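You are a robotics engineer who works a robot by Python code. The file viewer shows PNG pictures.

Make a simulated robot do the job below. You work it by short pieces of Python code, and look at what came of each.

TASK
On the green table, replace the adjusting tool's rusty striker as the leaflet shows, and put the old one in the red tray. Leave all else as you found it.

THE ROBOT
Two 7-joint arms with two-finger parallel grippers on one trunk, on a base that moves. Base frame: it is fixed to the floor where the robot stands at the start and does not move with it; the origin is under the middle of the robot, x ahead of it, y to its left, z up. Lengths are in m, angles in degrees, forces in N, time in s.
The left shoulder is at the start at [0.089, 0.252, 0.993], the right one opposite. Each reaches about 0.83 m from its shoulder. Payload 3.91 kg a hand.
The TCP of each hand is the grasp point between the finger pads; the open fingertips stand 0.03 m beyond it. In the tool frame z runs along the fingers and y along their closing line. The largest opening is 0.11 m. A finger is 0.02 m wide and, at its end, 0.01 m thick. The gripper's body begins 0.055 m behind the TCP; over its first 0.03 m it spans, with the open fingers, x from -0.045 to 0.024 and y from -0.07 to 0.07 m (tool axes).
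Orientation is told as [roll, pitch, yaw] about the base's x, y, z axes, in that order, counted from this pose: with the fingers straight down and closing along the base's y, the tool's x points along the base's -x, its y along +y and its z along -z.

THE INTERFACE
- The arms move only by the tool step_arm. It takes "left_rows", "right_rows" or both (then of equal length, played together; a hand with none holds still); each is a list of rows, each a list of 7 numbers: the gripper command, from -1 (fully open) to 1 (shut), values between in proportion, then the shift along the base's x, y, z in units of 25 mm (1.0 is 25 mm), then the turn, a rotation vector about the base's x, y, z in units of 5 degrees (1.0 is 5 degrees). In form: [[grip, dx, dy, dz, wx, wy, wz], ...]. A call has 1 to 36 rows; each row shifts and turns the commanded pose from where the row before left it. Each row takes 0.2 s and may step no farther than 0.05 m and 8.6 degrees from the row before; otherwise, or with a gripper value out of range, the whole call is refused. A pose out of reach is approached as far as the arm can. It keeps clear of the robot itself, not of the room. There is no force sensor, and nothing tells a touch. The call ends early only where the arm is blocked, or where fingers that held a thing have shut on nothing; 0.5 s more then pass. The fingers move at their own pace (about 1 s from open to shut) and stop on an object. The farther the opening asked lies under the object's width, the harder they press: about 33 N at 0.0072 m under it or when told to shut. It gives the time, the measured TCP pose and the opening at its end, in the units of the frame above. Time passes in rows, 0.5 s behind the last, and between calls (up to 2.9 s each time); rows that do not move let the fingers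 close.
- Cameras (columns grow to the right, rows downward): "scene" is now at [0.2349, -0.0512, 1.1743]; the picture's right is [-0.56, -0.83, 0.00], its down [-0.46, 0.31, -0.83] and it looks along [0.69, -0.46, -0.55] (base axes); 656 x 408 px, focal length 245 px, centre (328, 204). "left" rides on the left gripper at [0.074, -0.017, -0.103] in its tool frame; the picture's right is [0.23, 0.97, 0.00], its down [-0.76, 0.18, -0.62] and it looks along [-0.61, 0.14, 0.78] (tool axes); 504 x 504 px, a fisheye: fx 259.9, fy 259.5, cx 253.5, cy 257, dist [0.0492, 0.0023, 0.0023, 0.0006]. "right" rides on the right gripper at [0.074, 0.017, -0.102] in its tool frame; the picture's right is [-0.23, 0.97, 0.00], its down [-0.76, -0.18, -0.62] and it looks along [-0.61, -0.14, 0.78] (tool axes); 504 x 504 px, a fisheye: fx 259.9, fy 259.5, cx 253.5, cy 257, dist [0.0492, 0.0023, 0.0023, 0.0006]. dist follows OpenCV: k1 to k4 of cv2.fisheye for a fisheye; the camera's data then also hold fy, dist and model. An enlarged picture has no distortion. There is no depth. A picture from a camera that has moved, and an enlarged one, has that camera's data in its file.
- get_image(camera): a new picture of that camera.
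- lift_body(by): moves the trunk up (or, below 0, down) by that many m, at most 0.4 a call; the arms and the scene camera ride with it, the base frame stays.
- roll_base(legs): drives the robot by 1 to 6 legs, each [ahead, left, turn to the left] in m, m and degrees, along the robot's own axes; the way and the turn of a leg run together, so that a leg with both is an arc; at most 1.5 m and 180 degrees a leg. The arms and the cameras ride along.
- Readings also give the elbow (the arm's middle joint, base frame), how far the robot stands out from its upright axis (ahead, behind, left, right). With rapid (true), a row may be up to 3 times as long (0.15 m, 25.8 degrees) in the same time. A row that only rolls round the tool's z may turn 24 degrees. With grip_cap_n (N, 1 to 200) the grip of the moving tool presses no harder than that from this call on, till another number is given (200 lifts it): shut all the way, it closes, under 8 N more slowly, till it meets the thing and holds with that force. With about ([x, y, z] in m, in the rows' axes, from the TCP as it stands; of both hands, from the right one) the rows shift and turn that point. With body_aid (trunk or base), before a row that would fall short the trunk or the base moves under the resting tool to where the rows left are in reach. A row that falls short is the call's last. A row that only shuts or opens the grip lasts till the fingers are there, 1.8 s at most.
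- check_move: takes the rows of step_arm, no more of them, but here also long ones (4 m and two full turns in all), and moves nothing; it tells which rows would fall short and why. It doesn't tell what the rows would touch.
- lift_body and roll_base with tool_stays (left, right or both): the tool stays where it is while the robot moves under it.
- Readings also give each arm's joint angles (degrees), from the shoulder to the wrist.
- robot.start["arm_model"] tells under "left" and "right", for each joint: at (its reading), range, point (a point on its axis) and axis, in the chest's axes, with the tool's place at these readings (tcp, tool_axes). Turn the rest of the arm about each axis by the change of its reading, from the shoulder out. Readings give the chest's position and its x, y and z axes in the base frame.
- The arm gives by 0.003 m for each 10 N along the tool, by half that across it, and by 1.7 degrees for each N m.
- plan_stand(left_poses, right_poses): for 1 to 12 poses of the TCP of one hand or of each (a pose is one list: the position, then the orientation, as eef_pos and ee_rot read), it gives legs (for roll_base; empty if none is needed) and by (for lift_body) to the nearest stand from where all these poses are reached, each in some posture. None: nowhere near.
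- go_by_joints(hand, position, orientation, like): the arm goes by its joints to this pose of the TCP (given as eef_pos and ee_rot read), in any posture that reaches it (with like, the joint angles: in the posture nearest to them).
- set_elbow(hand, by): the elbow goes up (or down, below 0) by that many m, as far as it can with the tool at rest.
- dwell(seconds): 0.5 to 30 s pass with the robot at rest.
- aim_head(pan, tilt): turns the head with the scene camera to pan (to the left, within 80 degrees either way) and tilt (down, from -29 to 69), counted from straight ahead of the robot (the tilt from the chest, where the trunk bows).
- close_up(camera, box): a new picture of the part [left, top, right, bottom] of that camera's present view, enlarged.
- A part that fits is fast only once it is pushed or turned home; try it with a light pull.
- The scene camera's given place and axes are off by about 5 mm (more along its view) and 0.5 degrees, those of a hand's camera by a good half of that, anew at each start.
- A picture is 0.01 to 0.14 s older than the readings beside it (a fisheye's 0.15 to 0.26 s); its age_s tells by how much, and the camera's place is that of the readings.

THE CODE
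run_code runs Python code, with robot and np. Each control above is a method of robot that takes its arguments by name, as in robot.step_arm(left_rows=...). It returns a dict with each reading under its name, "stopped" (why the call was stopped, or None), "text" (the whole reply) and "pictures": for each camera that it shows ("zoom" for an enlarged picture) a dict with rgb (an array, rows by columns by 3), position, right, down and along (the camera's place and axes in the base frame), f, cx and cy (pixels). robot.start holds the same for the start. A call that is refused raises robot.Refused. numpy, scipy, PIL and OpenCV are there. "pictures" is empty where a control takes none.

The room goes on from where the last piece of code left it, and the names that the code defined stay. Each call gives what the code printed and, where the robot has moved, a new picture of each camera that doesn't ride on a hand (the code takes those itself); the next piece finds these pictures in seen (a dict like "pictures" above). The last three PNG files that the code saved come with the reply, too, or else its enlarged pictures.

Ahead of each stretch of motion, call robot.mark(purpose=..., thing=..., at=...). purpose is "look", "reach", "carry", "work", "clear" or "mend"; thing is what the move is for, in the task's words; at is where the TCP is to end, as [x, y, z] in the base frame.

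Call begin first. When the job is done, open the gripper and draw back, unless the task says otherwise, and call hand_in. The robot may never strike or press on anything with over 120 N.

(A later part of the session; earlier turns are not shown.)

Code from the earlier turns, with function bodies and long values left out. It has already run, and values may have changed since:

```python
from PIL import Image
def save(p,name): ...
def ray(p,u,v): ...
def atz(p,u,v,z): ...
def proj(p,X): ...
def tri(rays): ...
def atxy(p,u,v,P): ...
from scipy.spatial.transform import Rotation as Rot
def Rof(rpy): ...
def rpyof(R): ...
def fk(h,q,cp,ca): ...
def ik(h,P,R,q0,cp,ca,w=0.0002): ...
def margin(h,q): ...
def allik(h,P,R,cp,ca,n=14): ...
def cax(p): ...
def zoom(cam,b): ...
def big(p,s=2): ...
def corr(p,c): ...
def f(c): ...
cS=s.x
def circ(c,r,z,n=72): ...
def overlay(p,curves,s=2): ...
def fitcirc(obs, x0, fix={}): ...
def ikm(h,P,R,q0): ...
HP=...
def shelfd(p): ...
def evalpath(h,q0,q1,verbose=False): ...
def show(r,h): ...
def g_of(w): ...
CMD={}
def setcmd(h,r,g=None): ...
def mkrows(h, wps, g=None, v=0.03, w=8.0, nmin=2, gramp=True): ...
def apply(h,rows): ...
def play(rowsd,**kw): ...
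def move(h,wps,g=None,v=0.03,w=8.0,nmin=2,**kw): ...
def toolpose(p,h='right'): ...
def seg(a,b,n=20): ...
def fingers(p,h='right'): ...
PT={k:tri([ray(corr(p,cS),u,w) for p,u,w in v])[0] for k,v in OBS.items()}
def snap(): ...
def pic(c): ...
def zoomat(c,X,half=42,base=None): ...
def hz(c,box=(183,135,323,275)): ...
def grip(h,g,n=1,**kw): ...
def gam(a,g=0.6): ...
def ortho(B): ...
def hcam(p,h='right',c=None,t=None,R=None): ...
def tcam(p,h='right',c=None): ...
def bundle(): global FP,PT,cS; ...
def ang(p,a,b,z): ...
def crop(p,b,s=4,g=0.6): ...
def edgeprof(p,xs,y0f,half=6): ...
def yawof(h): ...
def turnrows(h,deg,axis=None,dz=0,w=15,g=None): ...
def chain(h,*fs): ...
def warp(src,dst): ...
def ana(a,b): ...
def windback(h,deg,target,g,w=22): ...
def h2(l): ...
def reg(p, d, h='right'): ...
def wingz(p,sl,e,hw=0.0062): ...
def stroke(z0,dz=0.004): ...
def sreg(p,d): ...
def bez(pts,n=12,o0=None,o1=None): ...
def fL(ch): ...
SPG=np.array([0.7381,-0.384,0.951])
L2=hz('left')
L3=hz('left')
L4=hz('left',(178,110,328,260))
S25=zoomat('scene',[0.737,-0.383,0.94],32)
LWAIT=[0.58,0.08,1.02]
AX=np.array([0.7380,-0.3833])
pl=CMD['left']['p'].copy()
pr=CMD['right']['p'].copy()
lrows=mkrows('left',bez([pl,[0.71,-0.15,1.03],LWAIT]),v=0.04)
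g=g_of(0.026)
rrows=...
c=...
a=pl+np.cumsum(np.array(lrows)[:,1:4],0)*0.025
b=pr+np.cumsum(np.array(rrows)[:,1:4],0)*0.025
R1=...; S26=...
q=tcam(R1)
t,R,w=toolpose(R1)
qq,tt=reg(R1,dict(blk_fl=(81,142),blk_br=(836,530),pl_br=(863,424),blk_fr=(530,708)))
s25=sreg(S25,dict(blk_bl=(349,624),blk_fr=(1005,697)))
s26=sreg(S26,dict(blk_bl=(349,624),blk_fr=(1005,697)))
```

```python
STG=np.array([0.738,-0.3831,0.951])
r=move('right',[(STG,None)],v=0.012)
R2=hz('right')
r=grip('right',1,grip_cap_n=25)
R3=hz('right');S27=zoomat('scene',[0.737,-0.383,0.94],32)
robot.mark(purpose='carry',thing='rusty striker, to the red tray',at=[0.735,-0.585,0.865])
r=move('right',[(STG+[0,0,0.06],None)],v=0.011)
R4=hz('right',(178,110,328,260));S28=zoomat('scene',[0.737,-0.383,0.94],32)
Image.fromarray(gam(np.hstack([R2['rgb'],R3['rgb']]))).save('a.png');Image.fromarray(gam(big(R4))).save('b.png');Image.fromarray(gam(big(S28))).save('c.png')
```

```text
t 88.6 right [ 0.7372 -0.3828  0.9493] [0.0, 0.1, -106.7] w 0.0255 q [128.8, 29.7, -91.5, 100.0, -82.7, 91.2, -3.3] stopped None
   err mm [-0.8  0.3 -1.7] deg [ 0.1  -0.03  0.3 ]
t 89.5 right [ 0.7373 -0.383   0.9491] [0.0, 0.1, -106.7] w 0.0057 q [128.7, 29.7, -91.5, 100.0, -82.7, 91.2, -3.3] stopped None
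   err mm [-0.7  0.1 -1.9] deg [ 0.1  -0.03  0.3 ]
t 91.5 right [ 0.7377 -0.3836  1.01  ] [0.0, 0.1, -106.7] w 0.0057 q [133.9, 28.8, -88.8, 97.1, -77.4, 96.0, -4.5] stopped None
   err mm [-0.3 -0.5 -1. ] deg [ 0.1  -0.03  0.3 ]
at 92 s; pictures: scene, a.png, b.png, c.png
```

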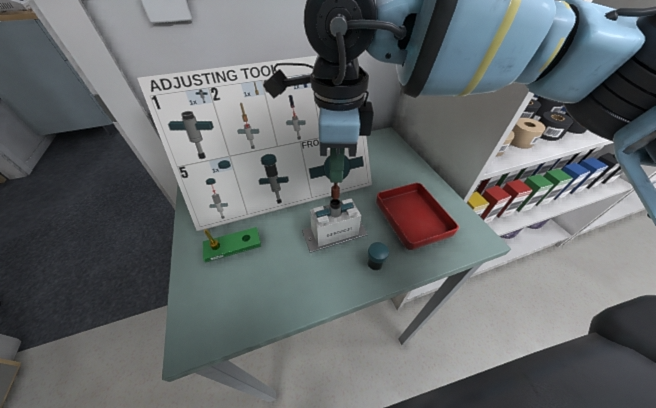

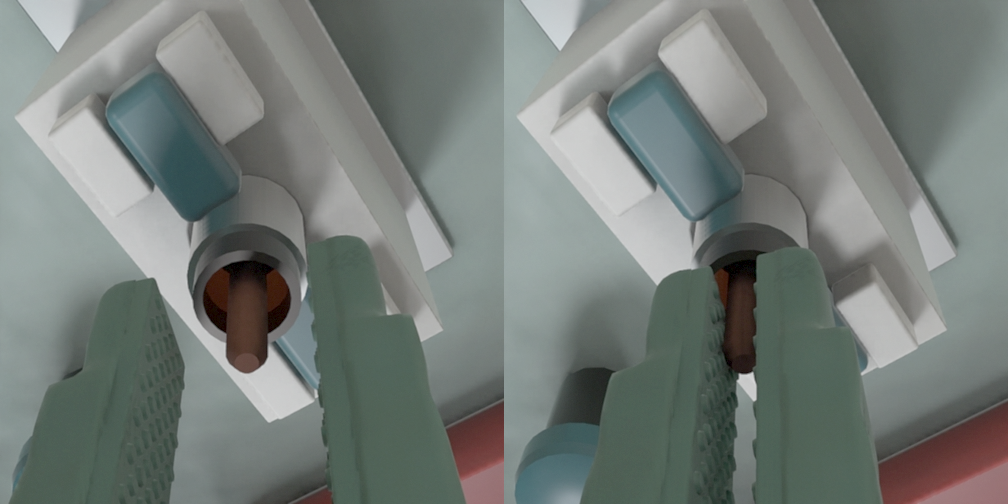

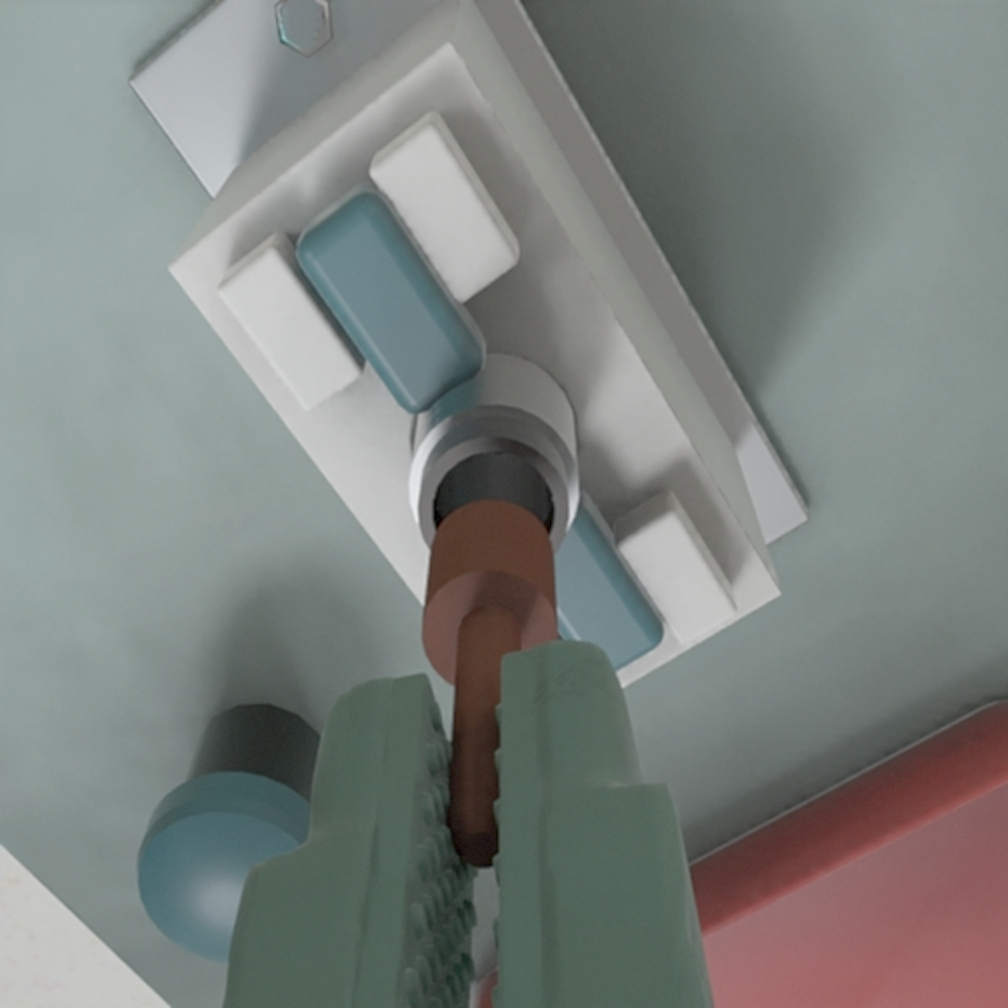

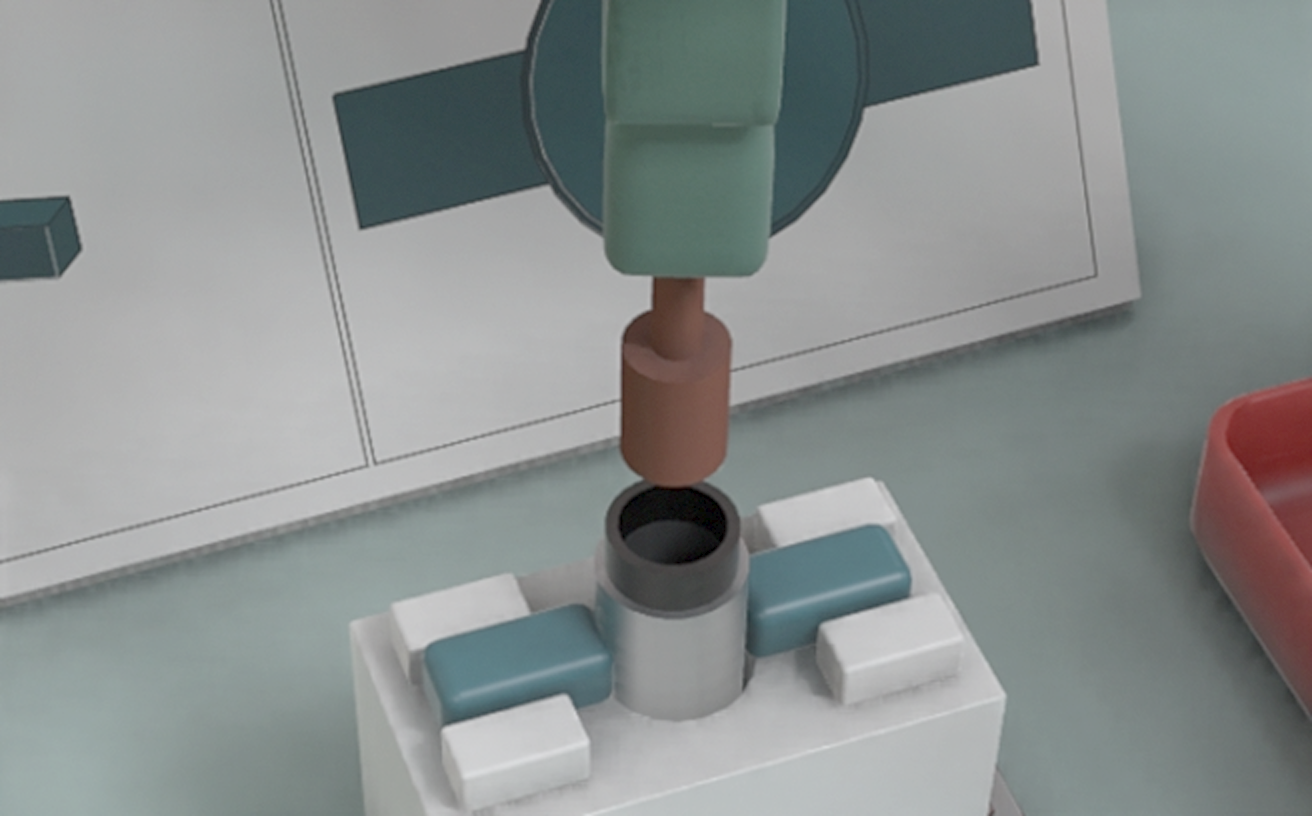

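```python
def bezR(pts,R1,n=14,a=0.0,b=1.0,h='right'):
    R0=CMD[h]['R'];rv=Rot.from_matrix(Rof(R1)@R0.T).as_rotvec();out=[]
    for (p,_),t in zip(bez(pts,n),np.linspace(0,1,n+1)[1:]):
        s=np.clip((t-a)/(b-a),0,1);out.append((p,list(rpyof(Rot.from_rotvec(rv*s).as_matrix()@R0))))
    return out
S29=pic('scene')
for uv in [(377,191),(421,181),(460,227),(410,244)]: print('tray rim',atz(corr(S29,cS),*uv,0.845))
pr=CMD['right']['p'].copy();TT=np.array([0.701,-0.580,0.8735])
rows=chain('right',lambda:mkrows('right',bezR([pr,[0.71,-0.53,1.015],[0.701,-0.58,0.97],TT+[0,0,0.008]],[0,58,-160],a=0.08,b=0.92),v=0.028,w=8.2),lambda:mkrows('right',[(TT,None)],v=0.005))
c=robot.check_move(right_rows=rows)['text'];print(c,len(rows))
keep=dict(CMD['right'])
for row in rows:
    apply('right',[row]);p=CMD['right']['p'];R=CMD['right']['R'];hp=p+HP@R.T
    print((p+R@[0,0,0.08]).round(3),round(hp[:,2].min(),3),round(min(shelfd(x) for x in hp),3))
CMD['right']=keep
if c.startswith('every'):
    r=play({'right':rows});print(r['right_elbow'])
    R5=pic('right');S30=zoomat('scene',[0.74,-0.56,0.84],45)
    Image.fromarray(gam(big(R5))).save('a.png');Image.fromarray(gam(big(S30))).save('c.png')
```

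```text
tray rim [ 0.8073 -0.5079  0.845 ]
tray rim [ 0.8102 -0.6251  0.845 ]
tray rim [ 0.6636 -0.6312  0.845 ]
tray rim [ 0.6542 -0.512   0.845 ]
every row is in reach 16
[ 0.736 -0.393  0.931] 0.981 0.254
[ 0.732 -0.414  0.931] 0.981 0.233
[ 0.732 -0.436  0.93 ] 0.978 0.195
[ 0.732 -0.457  0.928] 0.973 0.156
[ 0.734 -0.477  0.924] 0.966 0.118
[ 0.737 -0.494  0.919] 0.959 0.085
[ 0.741 -0.51   0.914] 0.95 0.067
[ 0.745 -0.522  0.906] 0.94 0.061
[ 0.749 -0.533  0.898] 0.93 0.055
[ 0.754 -0.542  0.888] 0.918 0.059
[ 0.759 -0.549  0.877] 0.905 0.053
[ 0.763 -0.554  0.862] 0.889 0.052
[ 0.765 -0.556  0.848] 0.874 0.053
[ 0.765 -0.557  0.839] 0.866 0.053
[ 0.765 -0.557  0.835] 0.861 0.053
[ 0.765 -0.557  0.831] 0.858 0.053
t 95.2 right [ 0.7003 -0.5797  0.8715] [0.9, 57.8, -158.9] w 0.0057 q [83.5, 85.9, -77.5, 136.5, -163.9, 34.4, 66.8] stopped None
   err mm [-0.7  0.3 -2. ] deg [-0.52  0.02  0.34]
[0.3486, -0.8508, 1.0608]
at 95 s; pictures: scene, a.png, c.png
```

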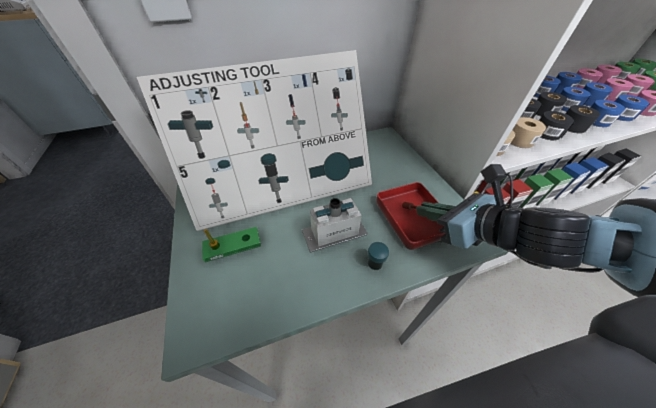

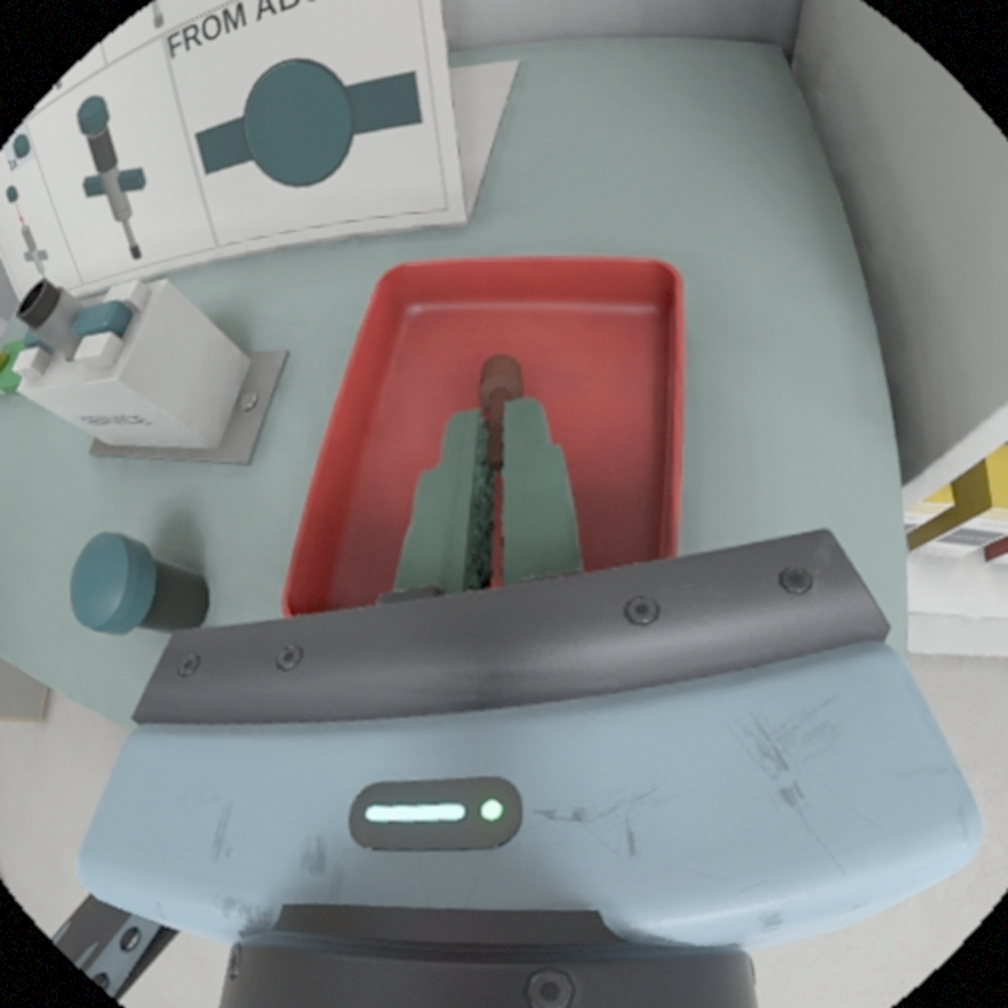

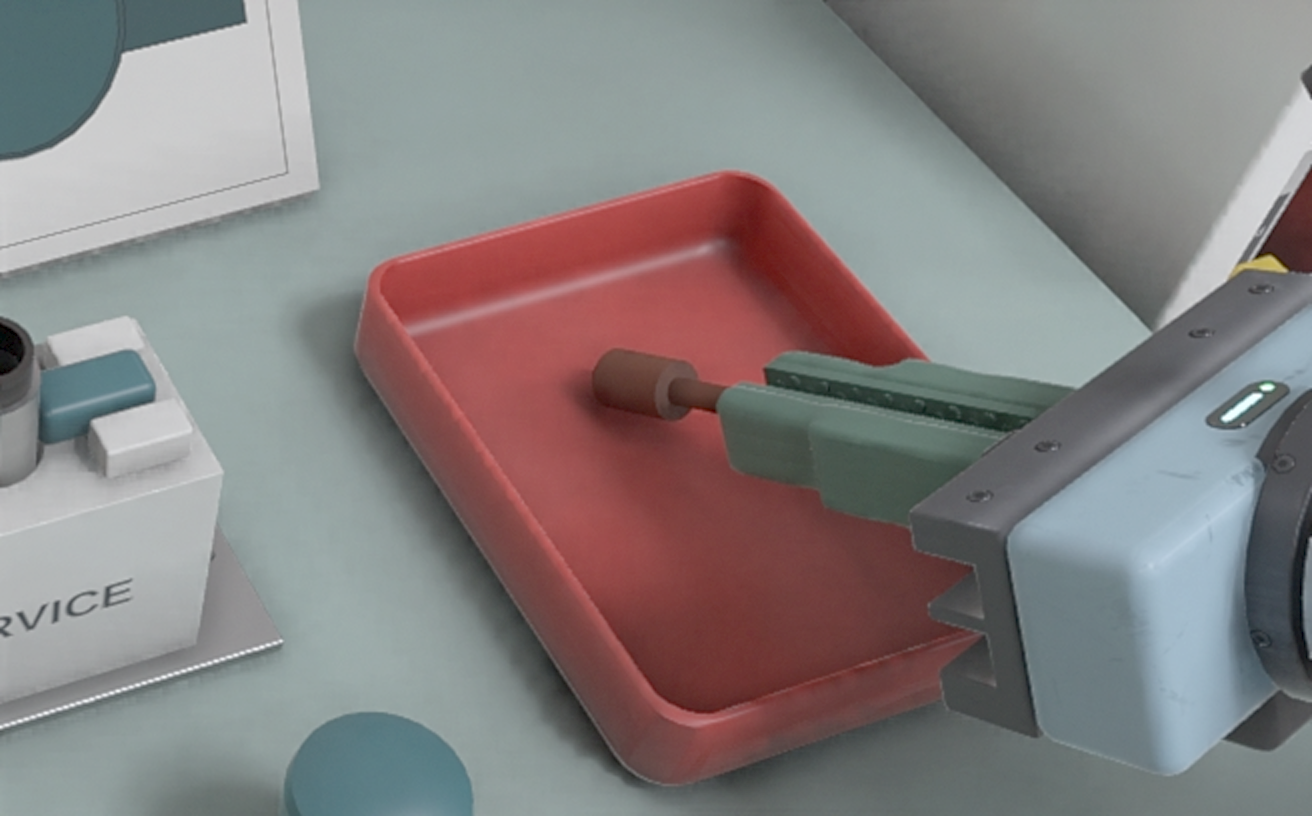

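```python
NS=np.array([0.7605,-0.1416])
robot.mark(purpose='clear',thing='rusty striker in the red tray',at=[0.701,-0.58,0.8735])
r=grip('right',g_of(0.028))
robot.mark(purpose='reach',thing='new striker',at=[0.7605,-0.1416,0.904])
pr=CMD['right']['p'].copy()
rows=mkrows('right',bezR([pr,pr+[-0.01,0,0.12],[0.72,-0.50,1.06],[0.76,-0.30,1.04],[NS[0],NS[1],1.04],[NS[0],NS[1],0.935]],[0,0,-107],n=24,a=0.03,b=0.75),v=0.038,w=8.2)
c=robot.check_move(right_rows=rows)['text'];print(c,len(rows))
keep=dict(CMD['right'])
for row in rows:
    apply('right',[row]);p=CMD['right']['p'];R=CMD['right']['R'];hp=p+HP@R.T
    print((p+R@[0,0,0.03]).round(3),round(hp[:,2].min(),3),round(min(shelfd(x) for x in hp),3))
CMD['right']=keep
if c.startswith('every'):
    r=play({'right':rows});print(r['right_elbow'])
    R6=hz('right',(178,110,328,260));S31=zoomat('scene',[0.74,-0.56,0.84],45);S32=zoomat('scene',[NS[0],NS[1],0.88],35)
    Image.fromarray(gam(big(R6))).save('a.png');Image.fromarray(gam(S31['rgb'])).save('b.png');Image.fromarray(gam(big(S32))).save('c.png')
```

```text
t 95.8 right [ 0.7002 -0.5797  0.8714] [0.1, 58.1, -159.5] w 0.0281 q [83.4, 86.0, -77.6, 136.4, -164.5, 33.8, 67.5] stopped None
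   err mm [-0.8  0.3 -2.1] deg [-0.02 -0.11  0.42]
every row is in reach 17
[ 0.724 -0.57   0.872] 0.872 0.053
[ 0.722 -0.565  0.901] 0.899 0.055
[ 0.722 -0.55   0.933] 0.928 0.068
[ 0.724 -0.526  0.959] 0.952 0.076
[ 0.728 -0.495  0.977] 0.97 0.096
[ 0.733 -0.461  0.99 ] 0.982 0.119
[ 0.738 -0.426  0.997] 0.989 0.156
[ 0.742 -0.39   1.001] 0.994 0.199
[ 0.746 -0.354  1.003] 0.997 0.245
[ 0.749 -0.318  1.002] 0.997 0.292
[ 0.752 -0.282  0.999] 0.995 0.34
[ 0.755 -0.247  0.993] 0.991 0.389
[ 0.757 -0.212  0.983] 0.983 0.435
[ 0.759 -0.178  0.967] 0.967 0.469
[ 0.76  -0.151  0.941] 0.941 0.496
[ 0.76  -0.143  0.917] 0.917 0.504
[ 0.76  -0.142  0.905] 0.905 0.506
t 99.8 right [ 0.7592 -0.1431  0.9321] [-0.1, -0.2, -106.6] w 0.0281 q [122.5, -13.5, -85.8, 55.4, -90.6, 94.4, -4.7] stopped None
   err mm [-1.3 -1.5 -2.9] deg [-0.16  0.15  0.4 ]
[0.6206, -0.4161, 1.0995]
at 100 s; pictures: scene, a.png, b.png, c.png
```

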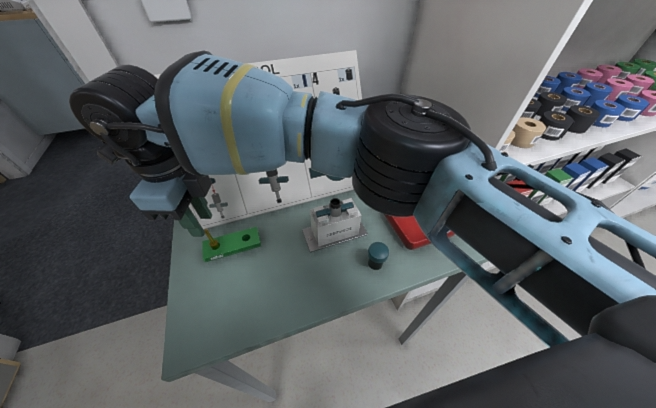

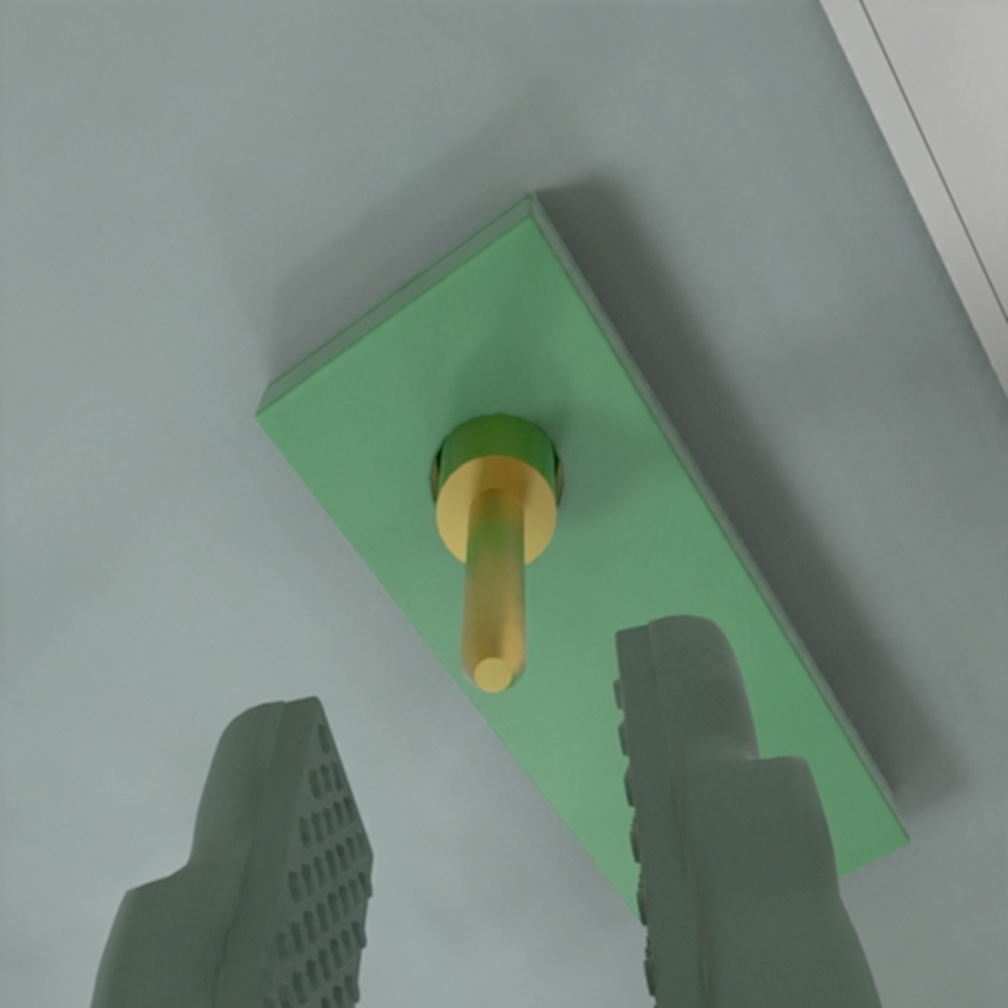

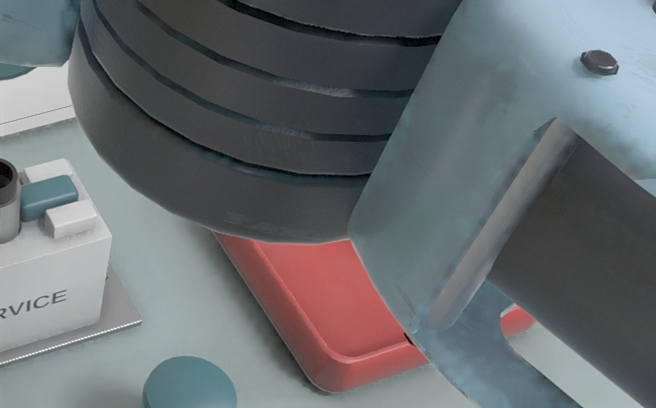

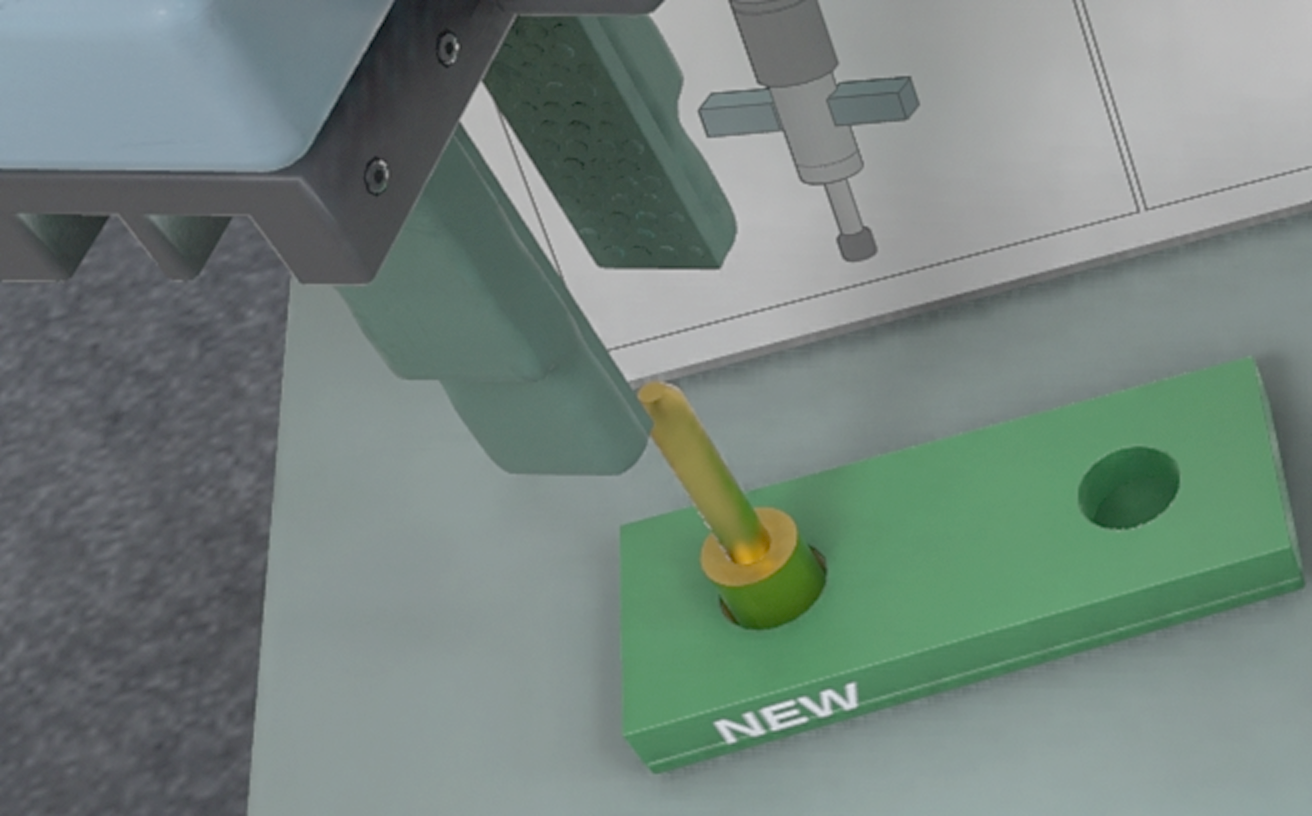

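```python
R6b=hz('right',(178,110,328,260));print(np.abs(R6b['rgb'].astype(int)-R6['rgb']).mean())
t,R,w=toolpose(R6);q=tcam(R6)
qq,tt=reg(R6,dict(g_bl=(531,214),g_fl=(256,416),g_br=(910,840),tip=(493,675),shoulder=(496,513)));print(tt,t)
print('tip',atz(q,493/2,675/2,tt[2]-PT['tip'][2]),'sh',atz(q,496/2,513/2,tt[2]-PT['shoulder'][2]))
s32=sreg(S32,dict(g_bl=(620,526),g_fl=(624,737),g_br=(1253,356),tip=(652,393),shoulder=(749,547)))
print('far pad',atz(s32,659/2,267/2,tt[2]-0.030),'exp',tt+R@[0,w/2+0.0006,0.030], 'near',atz(s32,566/2,474/2,tt[2]-0.029),'exp',tt+R@[0,-w/2-0.0095,0.029],PT['tip'])
print(fitcirc([(q,h2([(436,512),(452,473),(497,454),(541,472),(557,512),(540,552),(452,552)]))],[0,0,tt[2]-PT['shoulder'][2],0.0075],{2:1}))
Image.fromarray(big(ana(R6['rgb'],R6b['rgb']))).save('a.png')
```

```text
2.2096377131099354
[ 0.7588 -0.1423  0.9323] [ 0.7592 -0.1431  0.9321]
tip [0.0012 0.0007 0.044 ] sh [0.0017 0.0009 0.0881]
far pad [ 0.7728 -0.1468  0.9023] exp [ 0.7728 -0.1466  0.9023] near [ 0.7347 -0.1361  0.9033] exp [ 0.7362 -0.1357  0.9033] [ 0.7598 -0.1414  0.8883]
(array([0.0016, 0.0009, 0.0881, 0.0077]), array([ 0.04, -0.05, -0.06,  0.08,  0.05, -0.09,  0.04]))
at 100 s; pictures: a.png
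```

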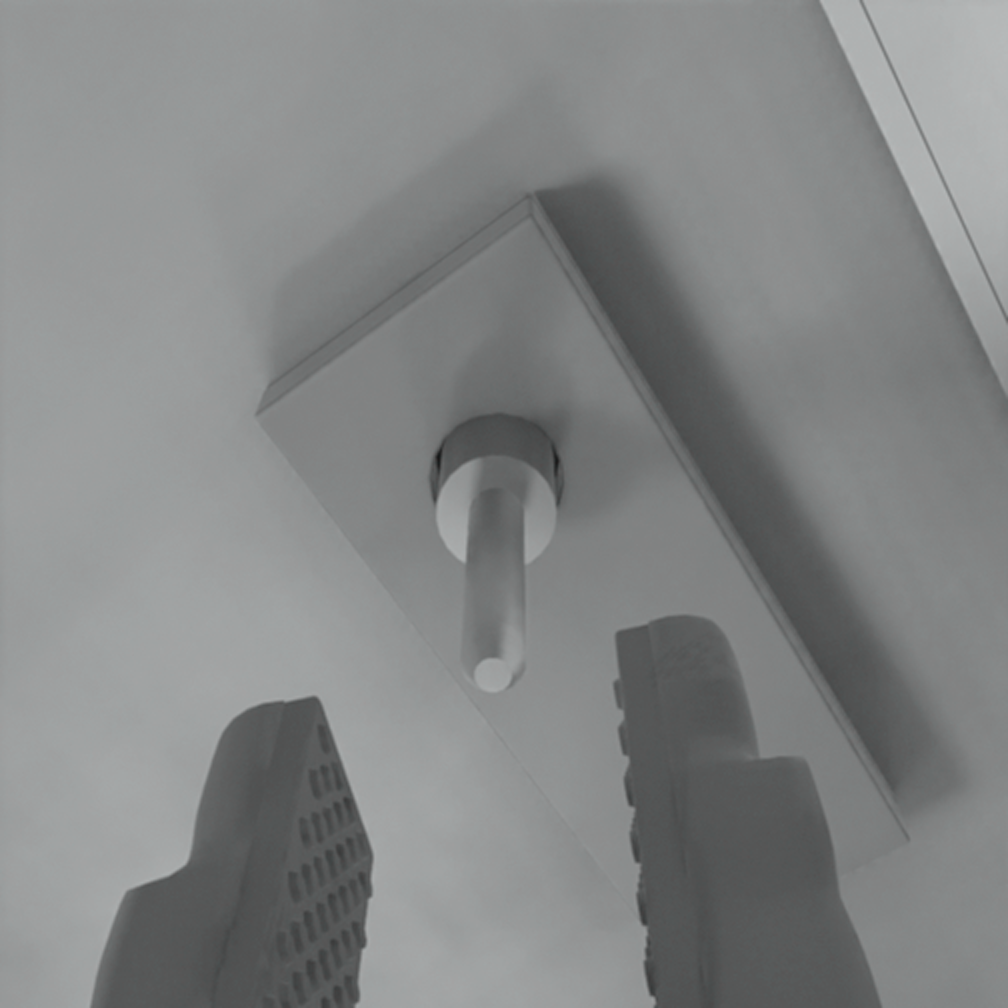

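```python
NG=np.array([NS[0]+0.0006,NS[1]+0.0005,0.905])
r=move('right',[(NG,None)],v=0.012)
S33=zoomat('scene',[NS[0],NS[1],0.88],35);R7=hz('right',(178,110,328,260))
q=tcam(R7);zt=r['right_eef_pos'][2]
Image.fromarray(gam(overlay(q,[circ([0,0],0.002,zt-0.8883,24),circ([0,0],0.0077,zt-0.8442,48)]))).save('a.png')
```

```text
t 100.9 right [ 0.7601 -0.1411  0.9039] [-0.2, -0.2, -106.6] w 0.0281 q [119.9, -13.7, -87.5, 55.1, -92.1, 91.9, -4.9] stopped None
   err mm [-1.   0.  -1.1] deg [-0.13  0.25  0.4 ]
at 101 s; pictures: scene, a.png
```

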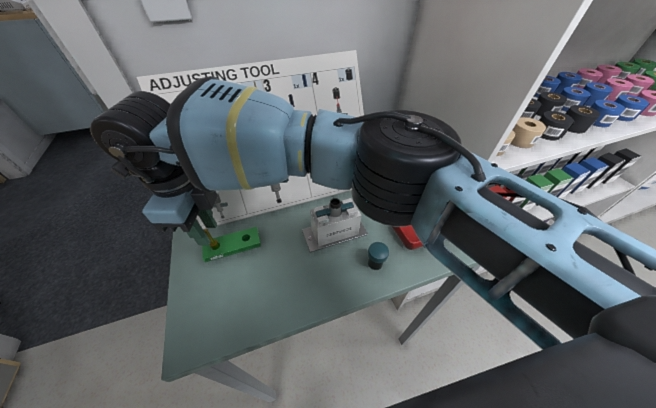

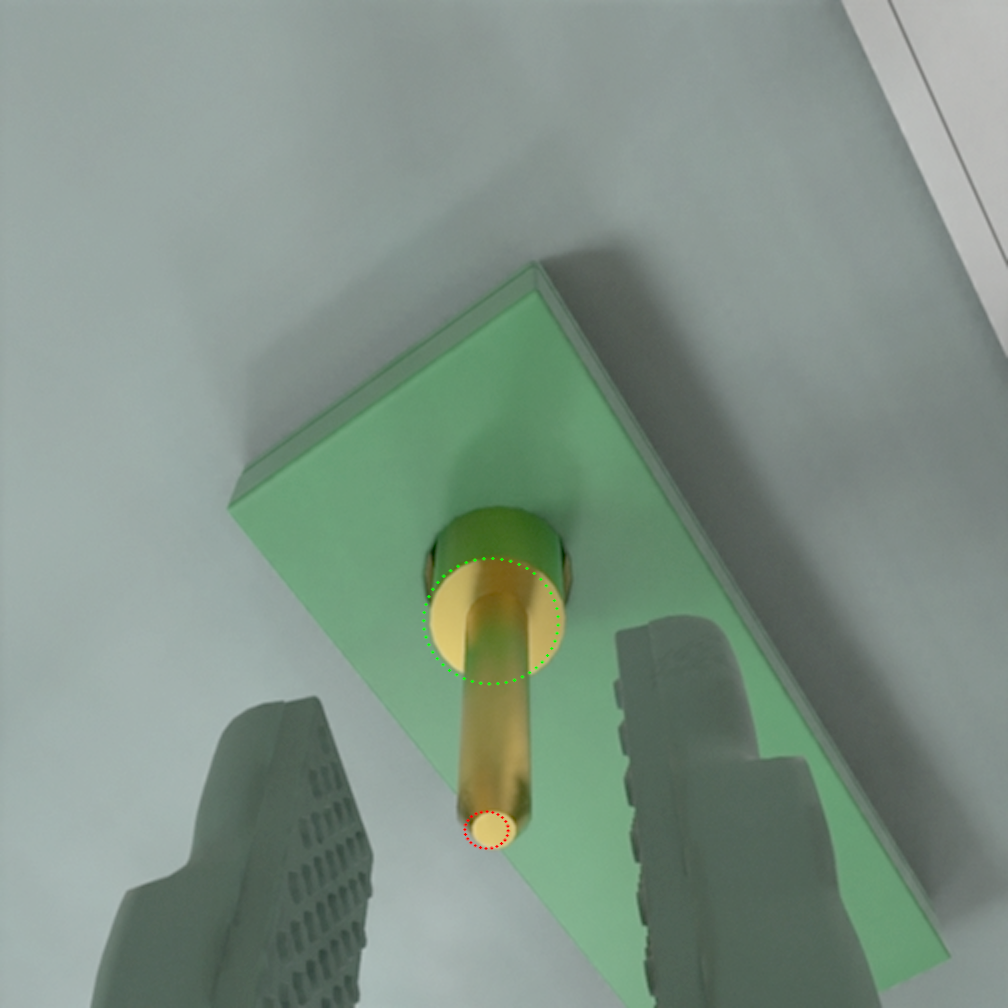

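```python
r=grip('right',1,grip_cap_n=25)
R8=hz('right',(178,110,328,260))
robot.mark(purpose='carry',thing='new striker, into the body of the adjusting tool',at=[0.738,-0.383,0.952])
pr=CMD['right']['p'].copy();p1=pr+[0,0,0.02]
rows=chain('right',lambda:[[1,0,0,0.16,0,0,0],[1,0,0,0.28,0,0,0],[1,0,0,0.36,0,0,0]],lambda:mkrows('right',bez([p1,p1+[0,0,0.11],[0.75,-0.27,1.05],[STG[0],STG[1],1.06],[STG[0],STG[1],1.005]],n=24),v=0.032))
c=robot.check_move(right_rows=rows)['text'];print(c,len(rows))
if c.startswith('every') and r['right_width']>0.003:
    r=play({'right':rows})
    S34=zoomat('scene',[0.737,-0.383,0.925],24);R9=hz('right',(178,110,328,260));R10=hz('right',(215,145,291,221))
    Image.fromarray(gam(big(R9))).save('a.png');Image.fromarray(gam(big(R10))).save('b.png');Image.fromarray(gam(big(S34))).save('c.png')
```

```text
t 102.1 right [ 0.76   -0.1409  0.9041] [-0.1, -0.2, -106.6] w 0.0059 q [119.9, -13.7, -87.5, 55.1, -92.1, 91.9, -4.9] stopped None
   err mm [-1.1  0.2 -0.9] deg [-0.16  0.15  0.4 ]
every row is in reach 15
t 105.5 right [ 0.7368 -0.3826  1.0042] [-0.1, -0.2, -106.6] w 0.0059 q [131.3, 28.6, -85.8, 97.3, -79.4, 98.1, -3.8] stopped None
   err mm [-1.2  0.5 -0.8] deg [-0.16  0.15  0.4 ]
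at 106 s; pictures: scene, a.png, b.png, c.png
```

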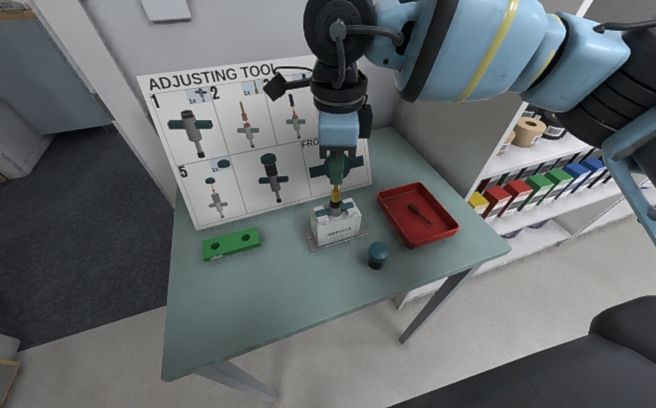

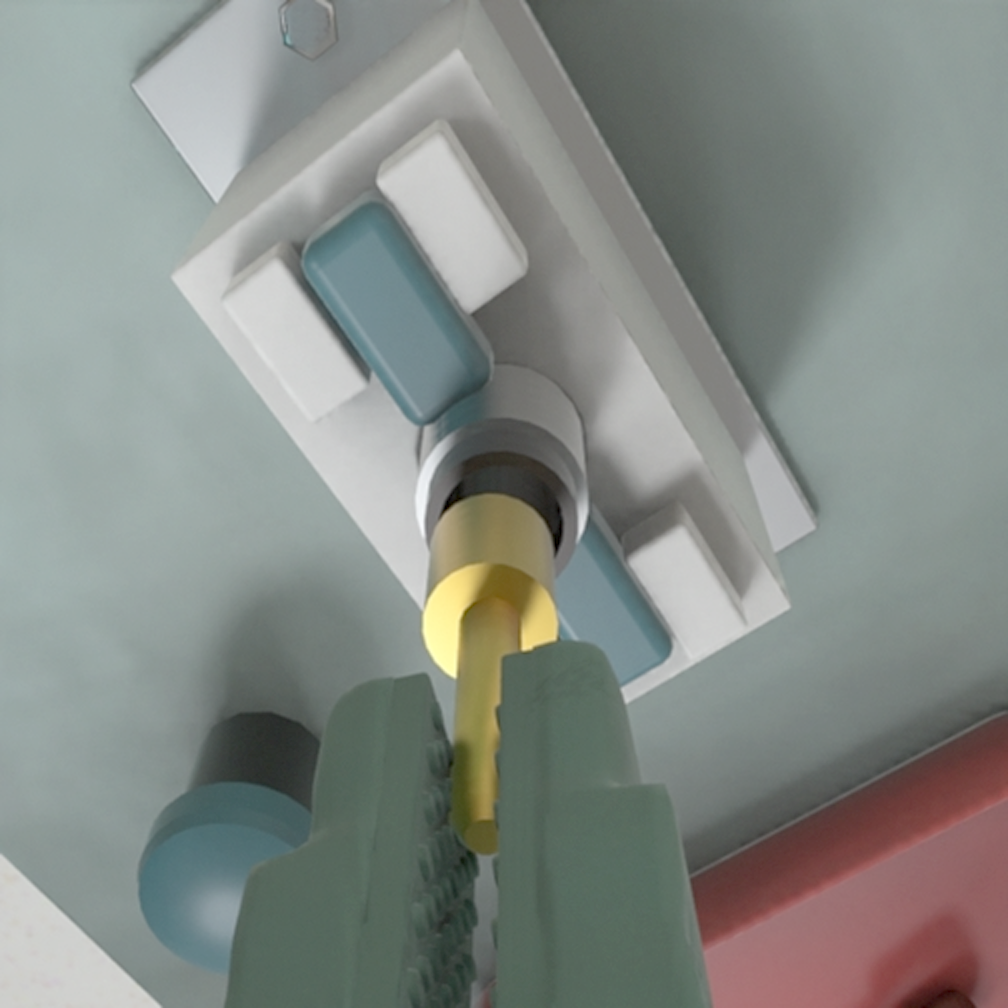

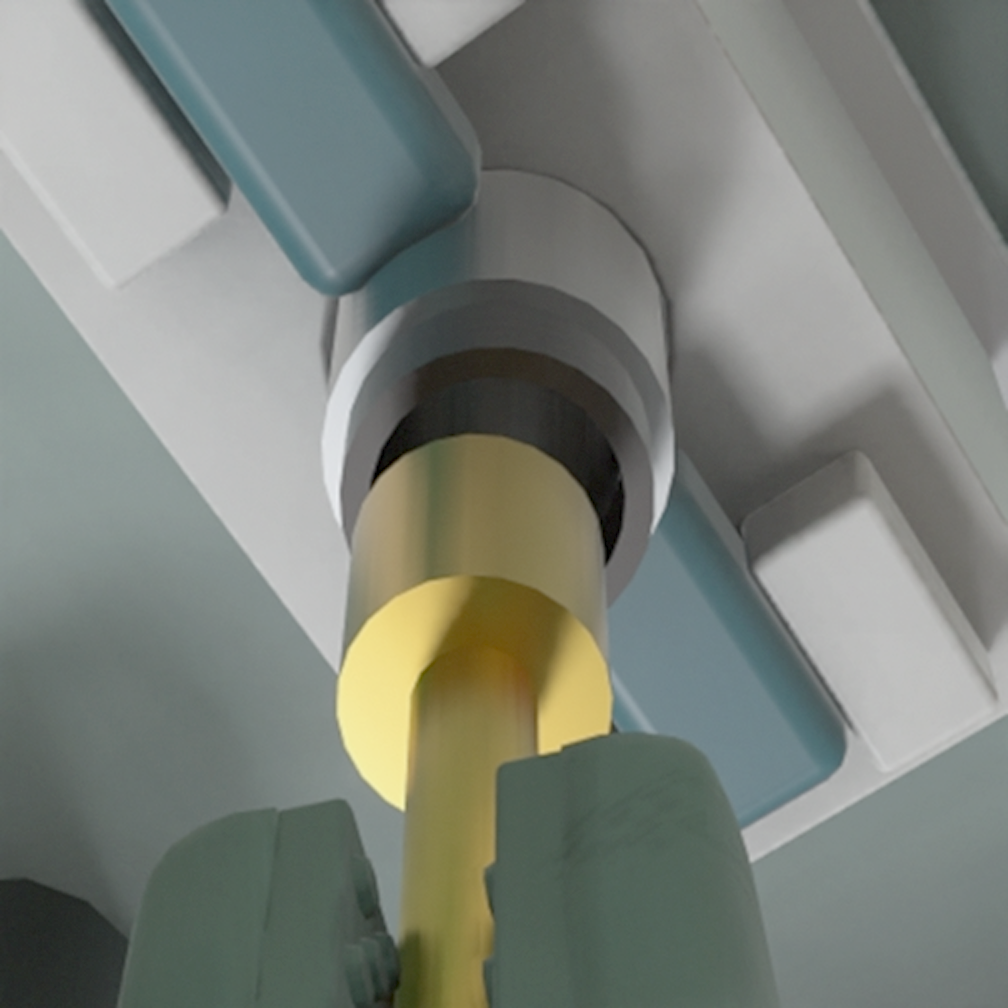

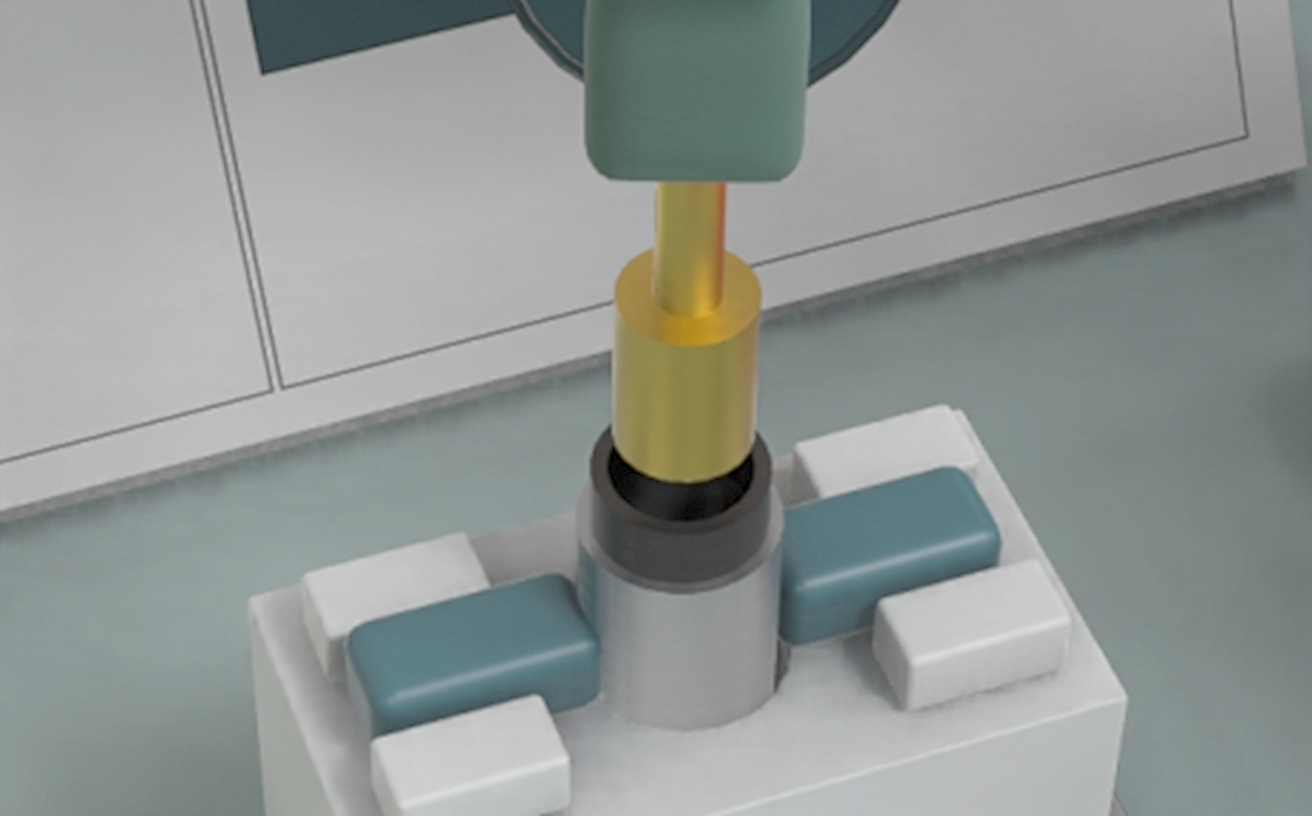

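```python
q9,t9=reg(R9,dict(blk_fl=(171,275),blk_bl=(458,50),blk_br=(790,607),pl_br=(818,525),pl_fl=(131,85)));print(t9)
def same(q,p):
    o=dict(p)
    for k in ('position','right','down','along'): o[k]=q[k]
    return o
q10=same(q9,R10);s34=sreg(S34,dict(blk_bl=(248,600),blk_fr=(1127,697)))
n_out=fitcirc([(q10,h2([(340,500),(375,408),(493,347),(610,402),(652,505),(630,580)])),(s34,h2([(590,465),(612,510),(680,533),(748,512),(772,465)]))],[0.738,-0.383,0.9154,0.0098]);print(n_out)
n_in=fitcirc([(q10,h2([(371,480),(405,415),(494,377),(585,415),(624,505),(610,556)])),(s34,h2([(607,465),(626,502),(681,520),(735,503),(755,466)]))],[0.738,-0.383,0.9154,0.008]);print(n_in)
hb=fitcirc([(q10,h2([(357,520),(392,463),(478,433),(565,465),(601,535)])),(s34,h2([(612,432),(631,465),(683,482),(736,466),(756,432)]))],[0.738,-0.383,0.922,0.0077]);print(hb)
ht=fitcirc([(q10,h2([(336,705),(372,618),(474,575),(577,620),(613,708),(372,786)])),(s34,h2([(615,296),(635,330),(688,346),(741,331),(762,297),(740,262),(636,261)]))],[0.738,-0.383,0.944,0.0077]);print(ht)
Image.fromarray(gam(overlay(q10,[circ(x[0],x[0][3],x[0][2]) for x in (n_out,n_in,hb,ht)]))).save('a.png')
Image.fromarray(gam(overlay(s34,[circ(x[0],x[0][3],x[0][2],36) for x in (n_out,n_in,hb,ht)],4))[400:1250,1000:1750]).save('b.png')
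```

```text
[ 0.7369 -0.382   1.0043]
(array([ 0.7375, -0.3828,  0.9161,  0.0099]), array([-0.04, -0.2 ,  0.08, -0.21,  0.02,  0.1 ,  0.11,  0.18,  0.  ,
       -0.04,  0.01]))
(array([ 0.7376, -0.3828,  0.9161,  0.008 ]), array([-0.04, -0.05,  0.01, -0.1 ,  0.05,  0.01,  0.04,  0.09,  0.  ,
       -0.04,  0.02]))
(array([ 0.7364, -0.3826,  0.9231,  0.0077]), array([-0.05,  0.  , -0.1 ,  0.05, -0.03,  0.04,  0.07, -0.  , -0.04,
        0.04]))
(array([ 0.7363, -0.3827,  0.9437,  0.0076]), array([ 0.14, -0.09, -0.04,  0.05,  0.35,  0.2 ,  0.1 ,  0.04, -0.16,
       -0.13,  0.02, -0.29, -0.2 ]))
at 106 s; pictures: a.png, b.png
```

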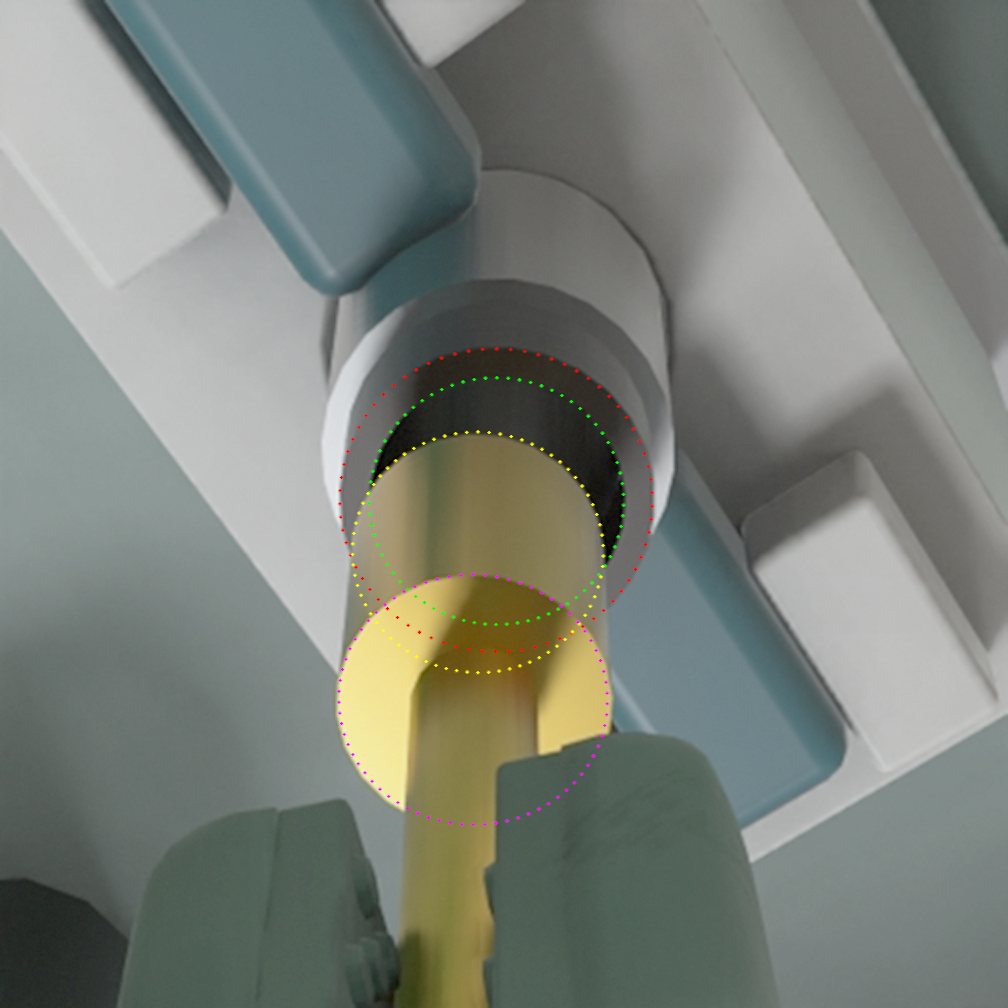

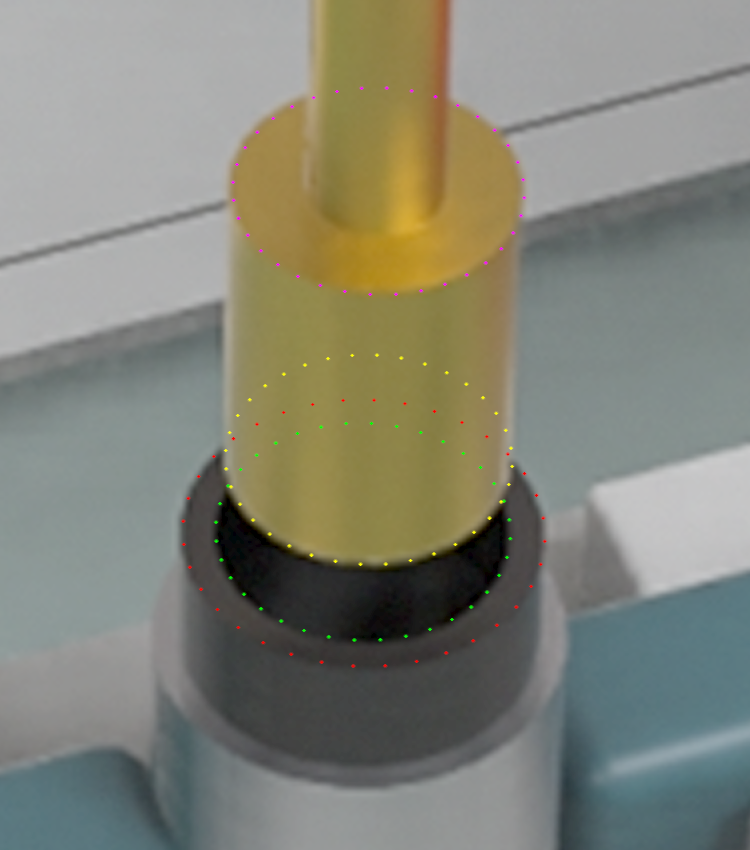

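```python
r=move('right',[(CMD['right']['p']+[0.0010,-0.0002,-0.0045],None)],v=0.002)
def look2():
    global S35,R11,R12
    S35=zoom('scene',[298,175,375,223]);R11=hz('right',(178,110,328,260));R12=hz('right',(215,145,291,221))
    Image.fromarray(gam(big(R12))).save('b.png');Image.fromarray(gam(big(S35))).save('c.png')
look2()
```

```text
t 106.6 right [ 0.74   -0.3827  0.9974] [-0.2, -0.2, -106.6] w 0.0059 q [130.8, 28.7, -86.0, 97.3, -79.9, 97.8, -4.1] stopped None
   err mm [ 1.   0.6 -3.1] deg [-0.13  0.25  0.4 ]
at 107 s; pictures: scene, b.png, c.png
```

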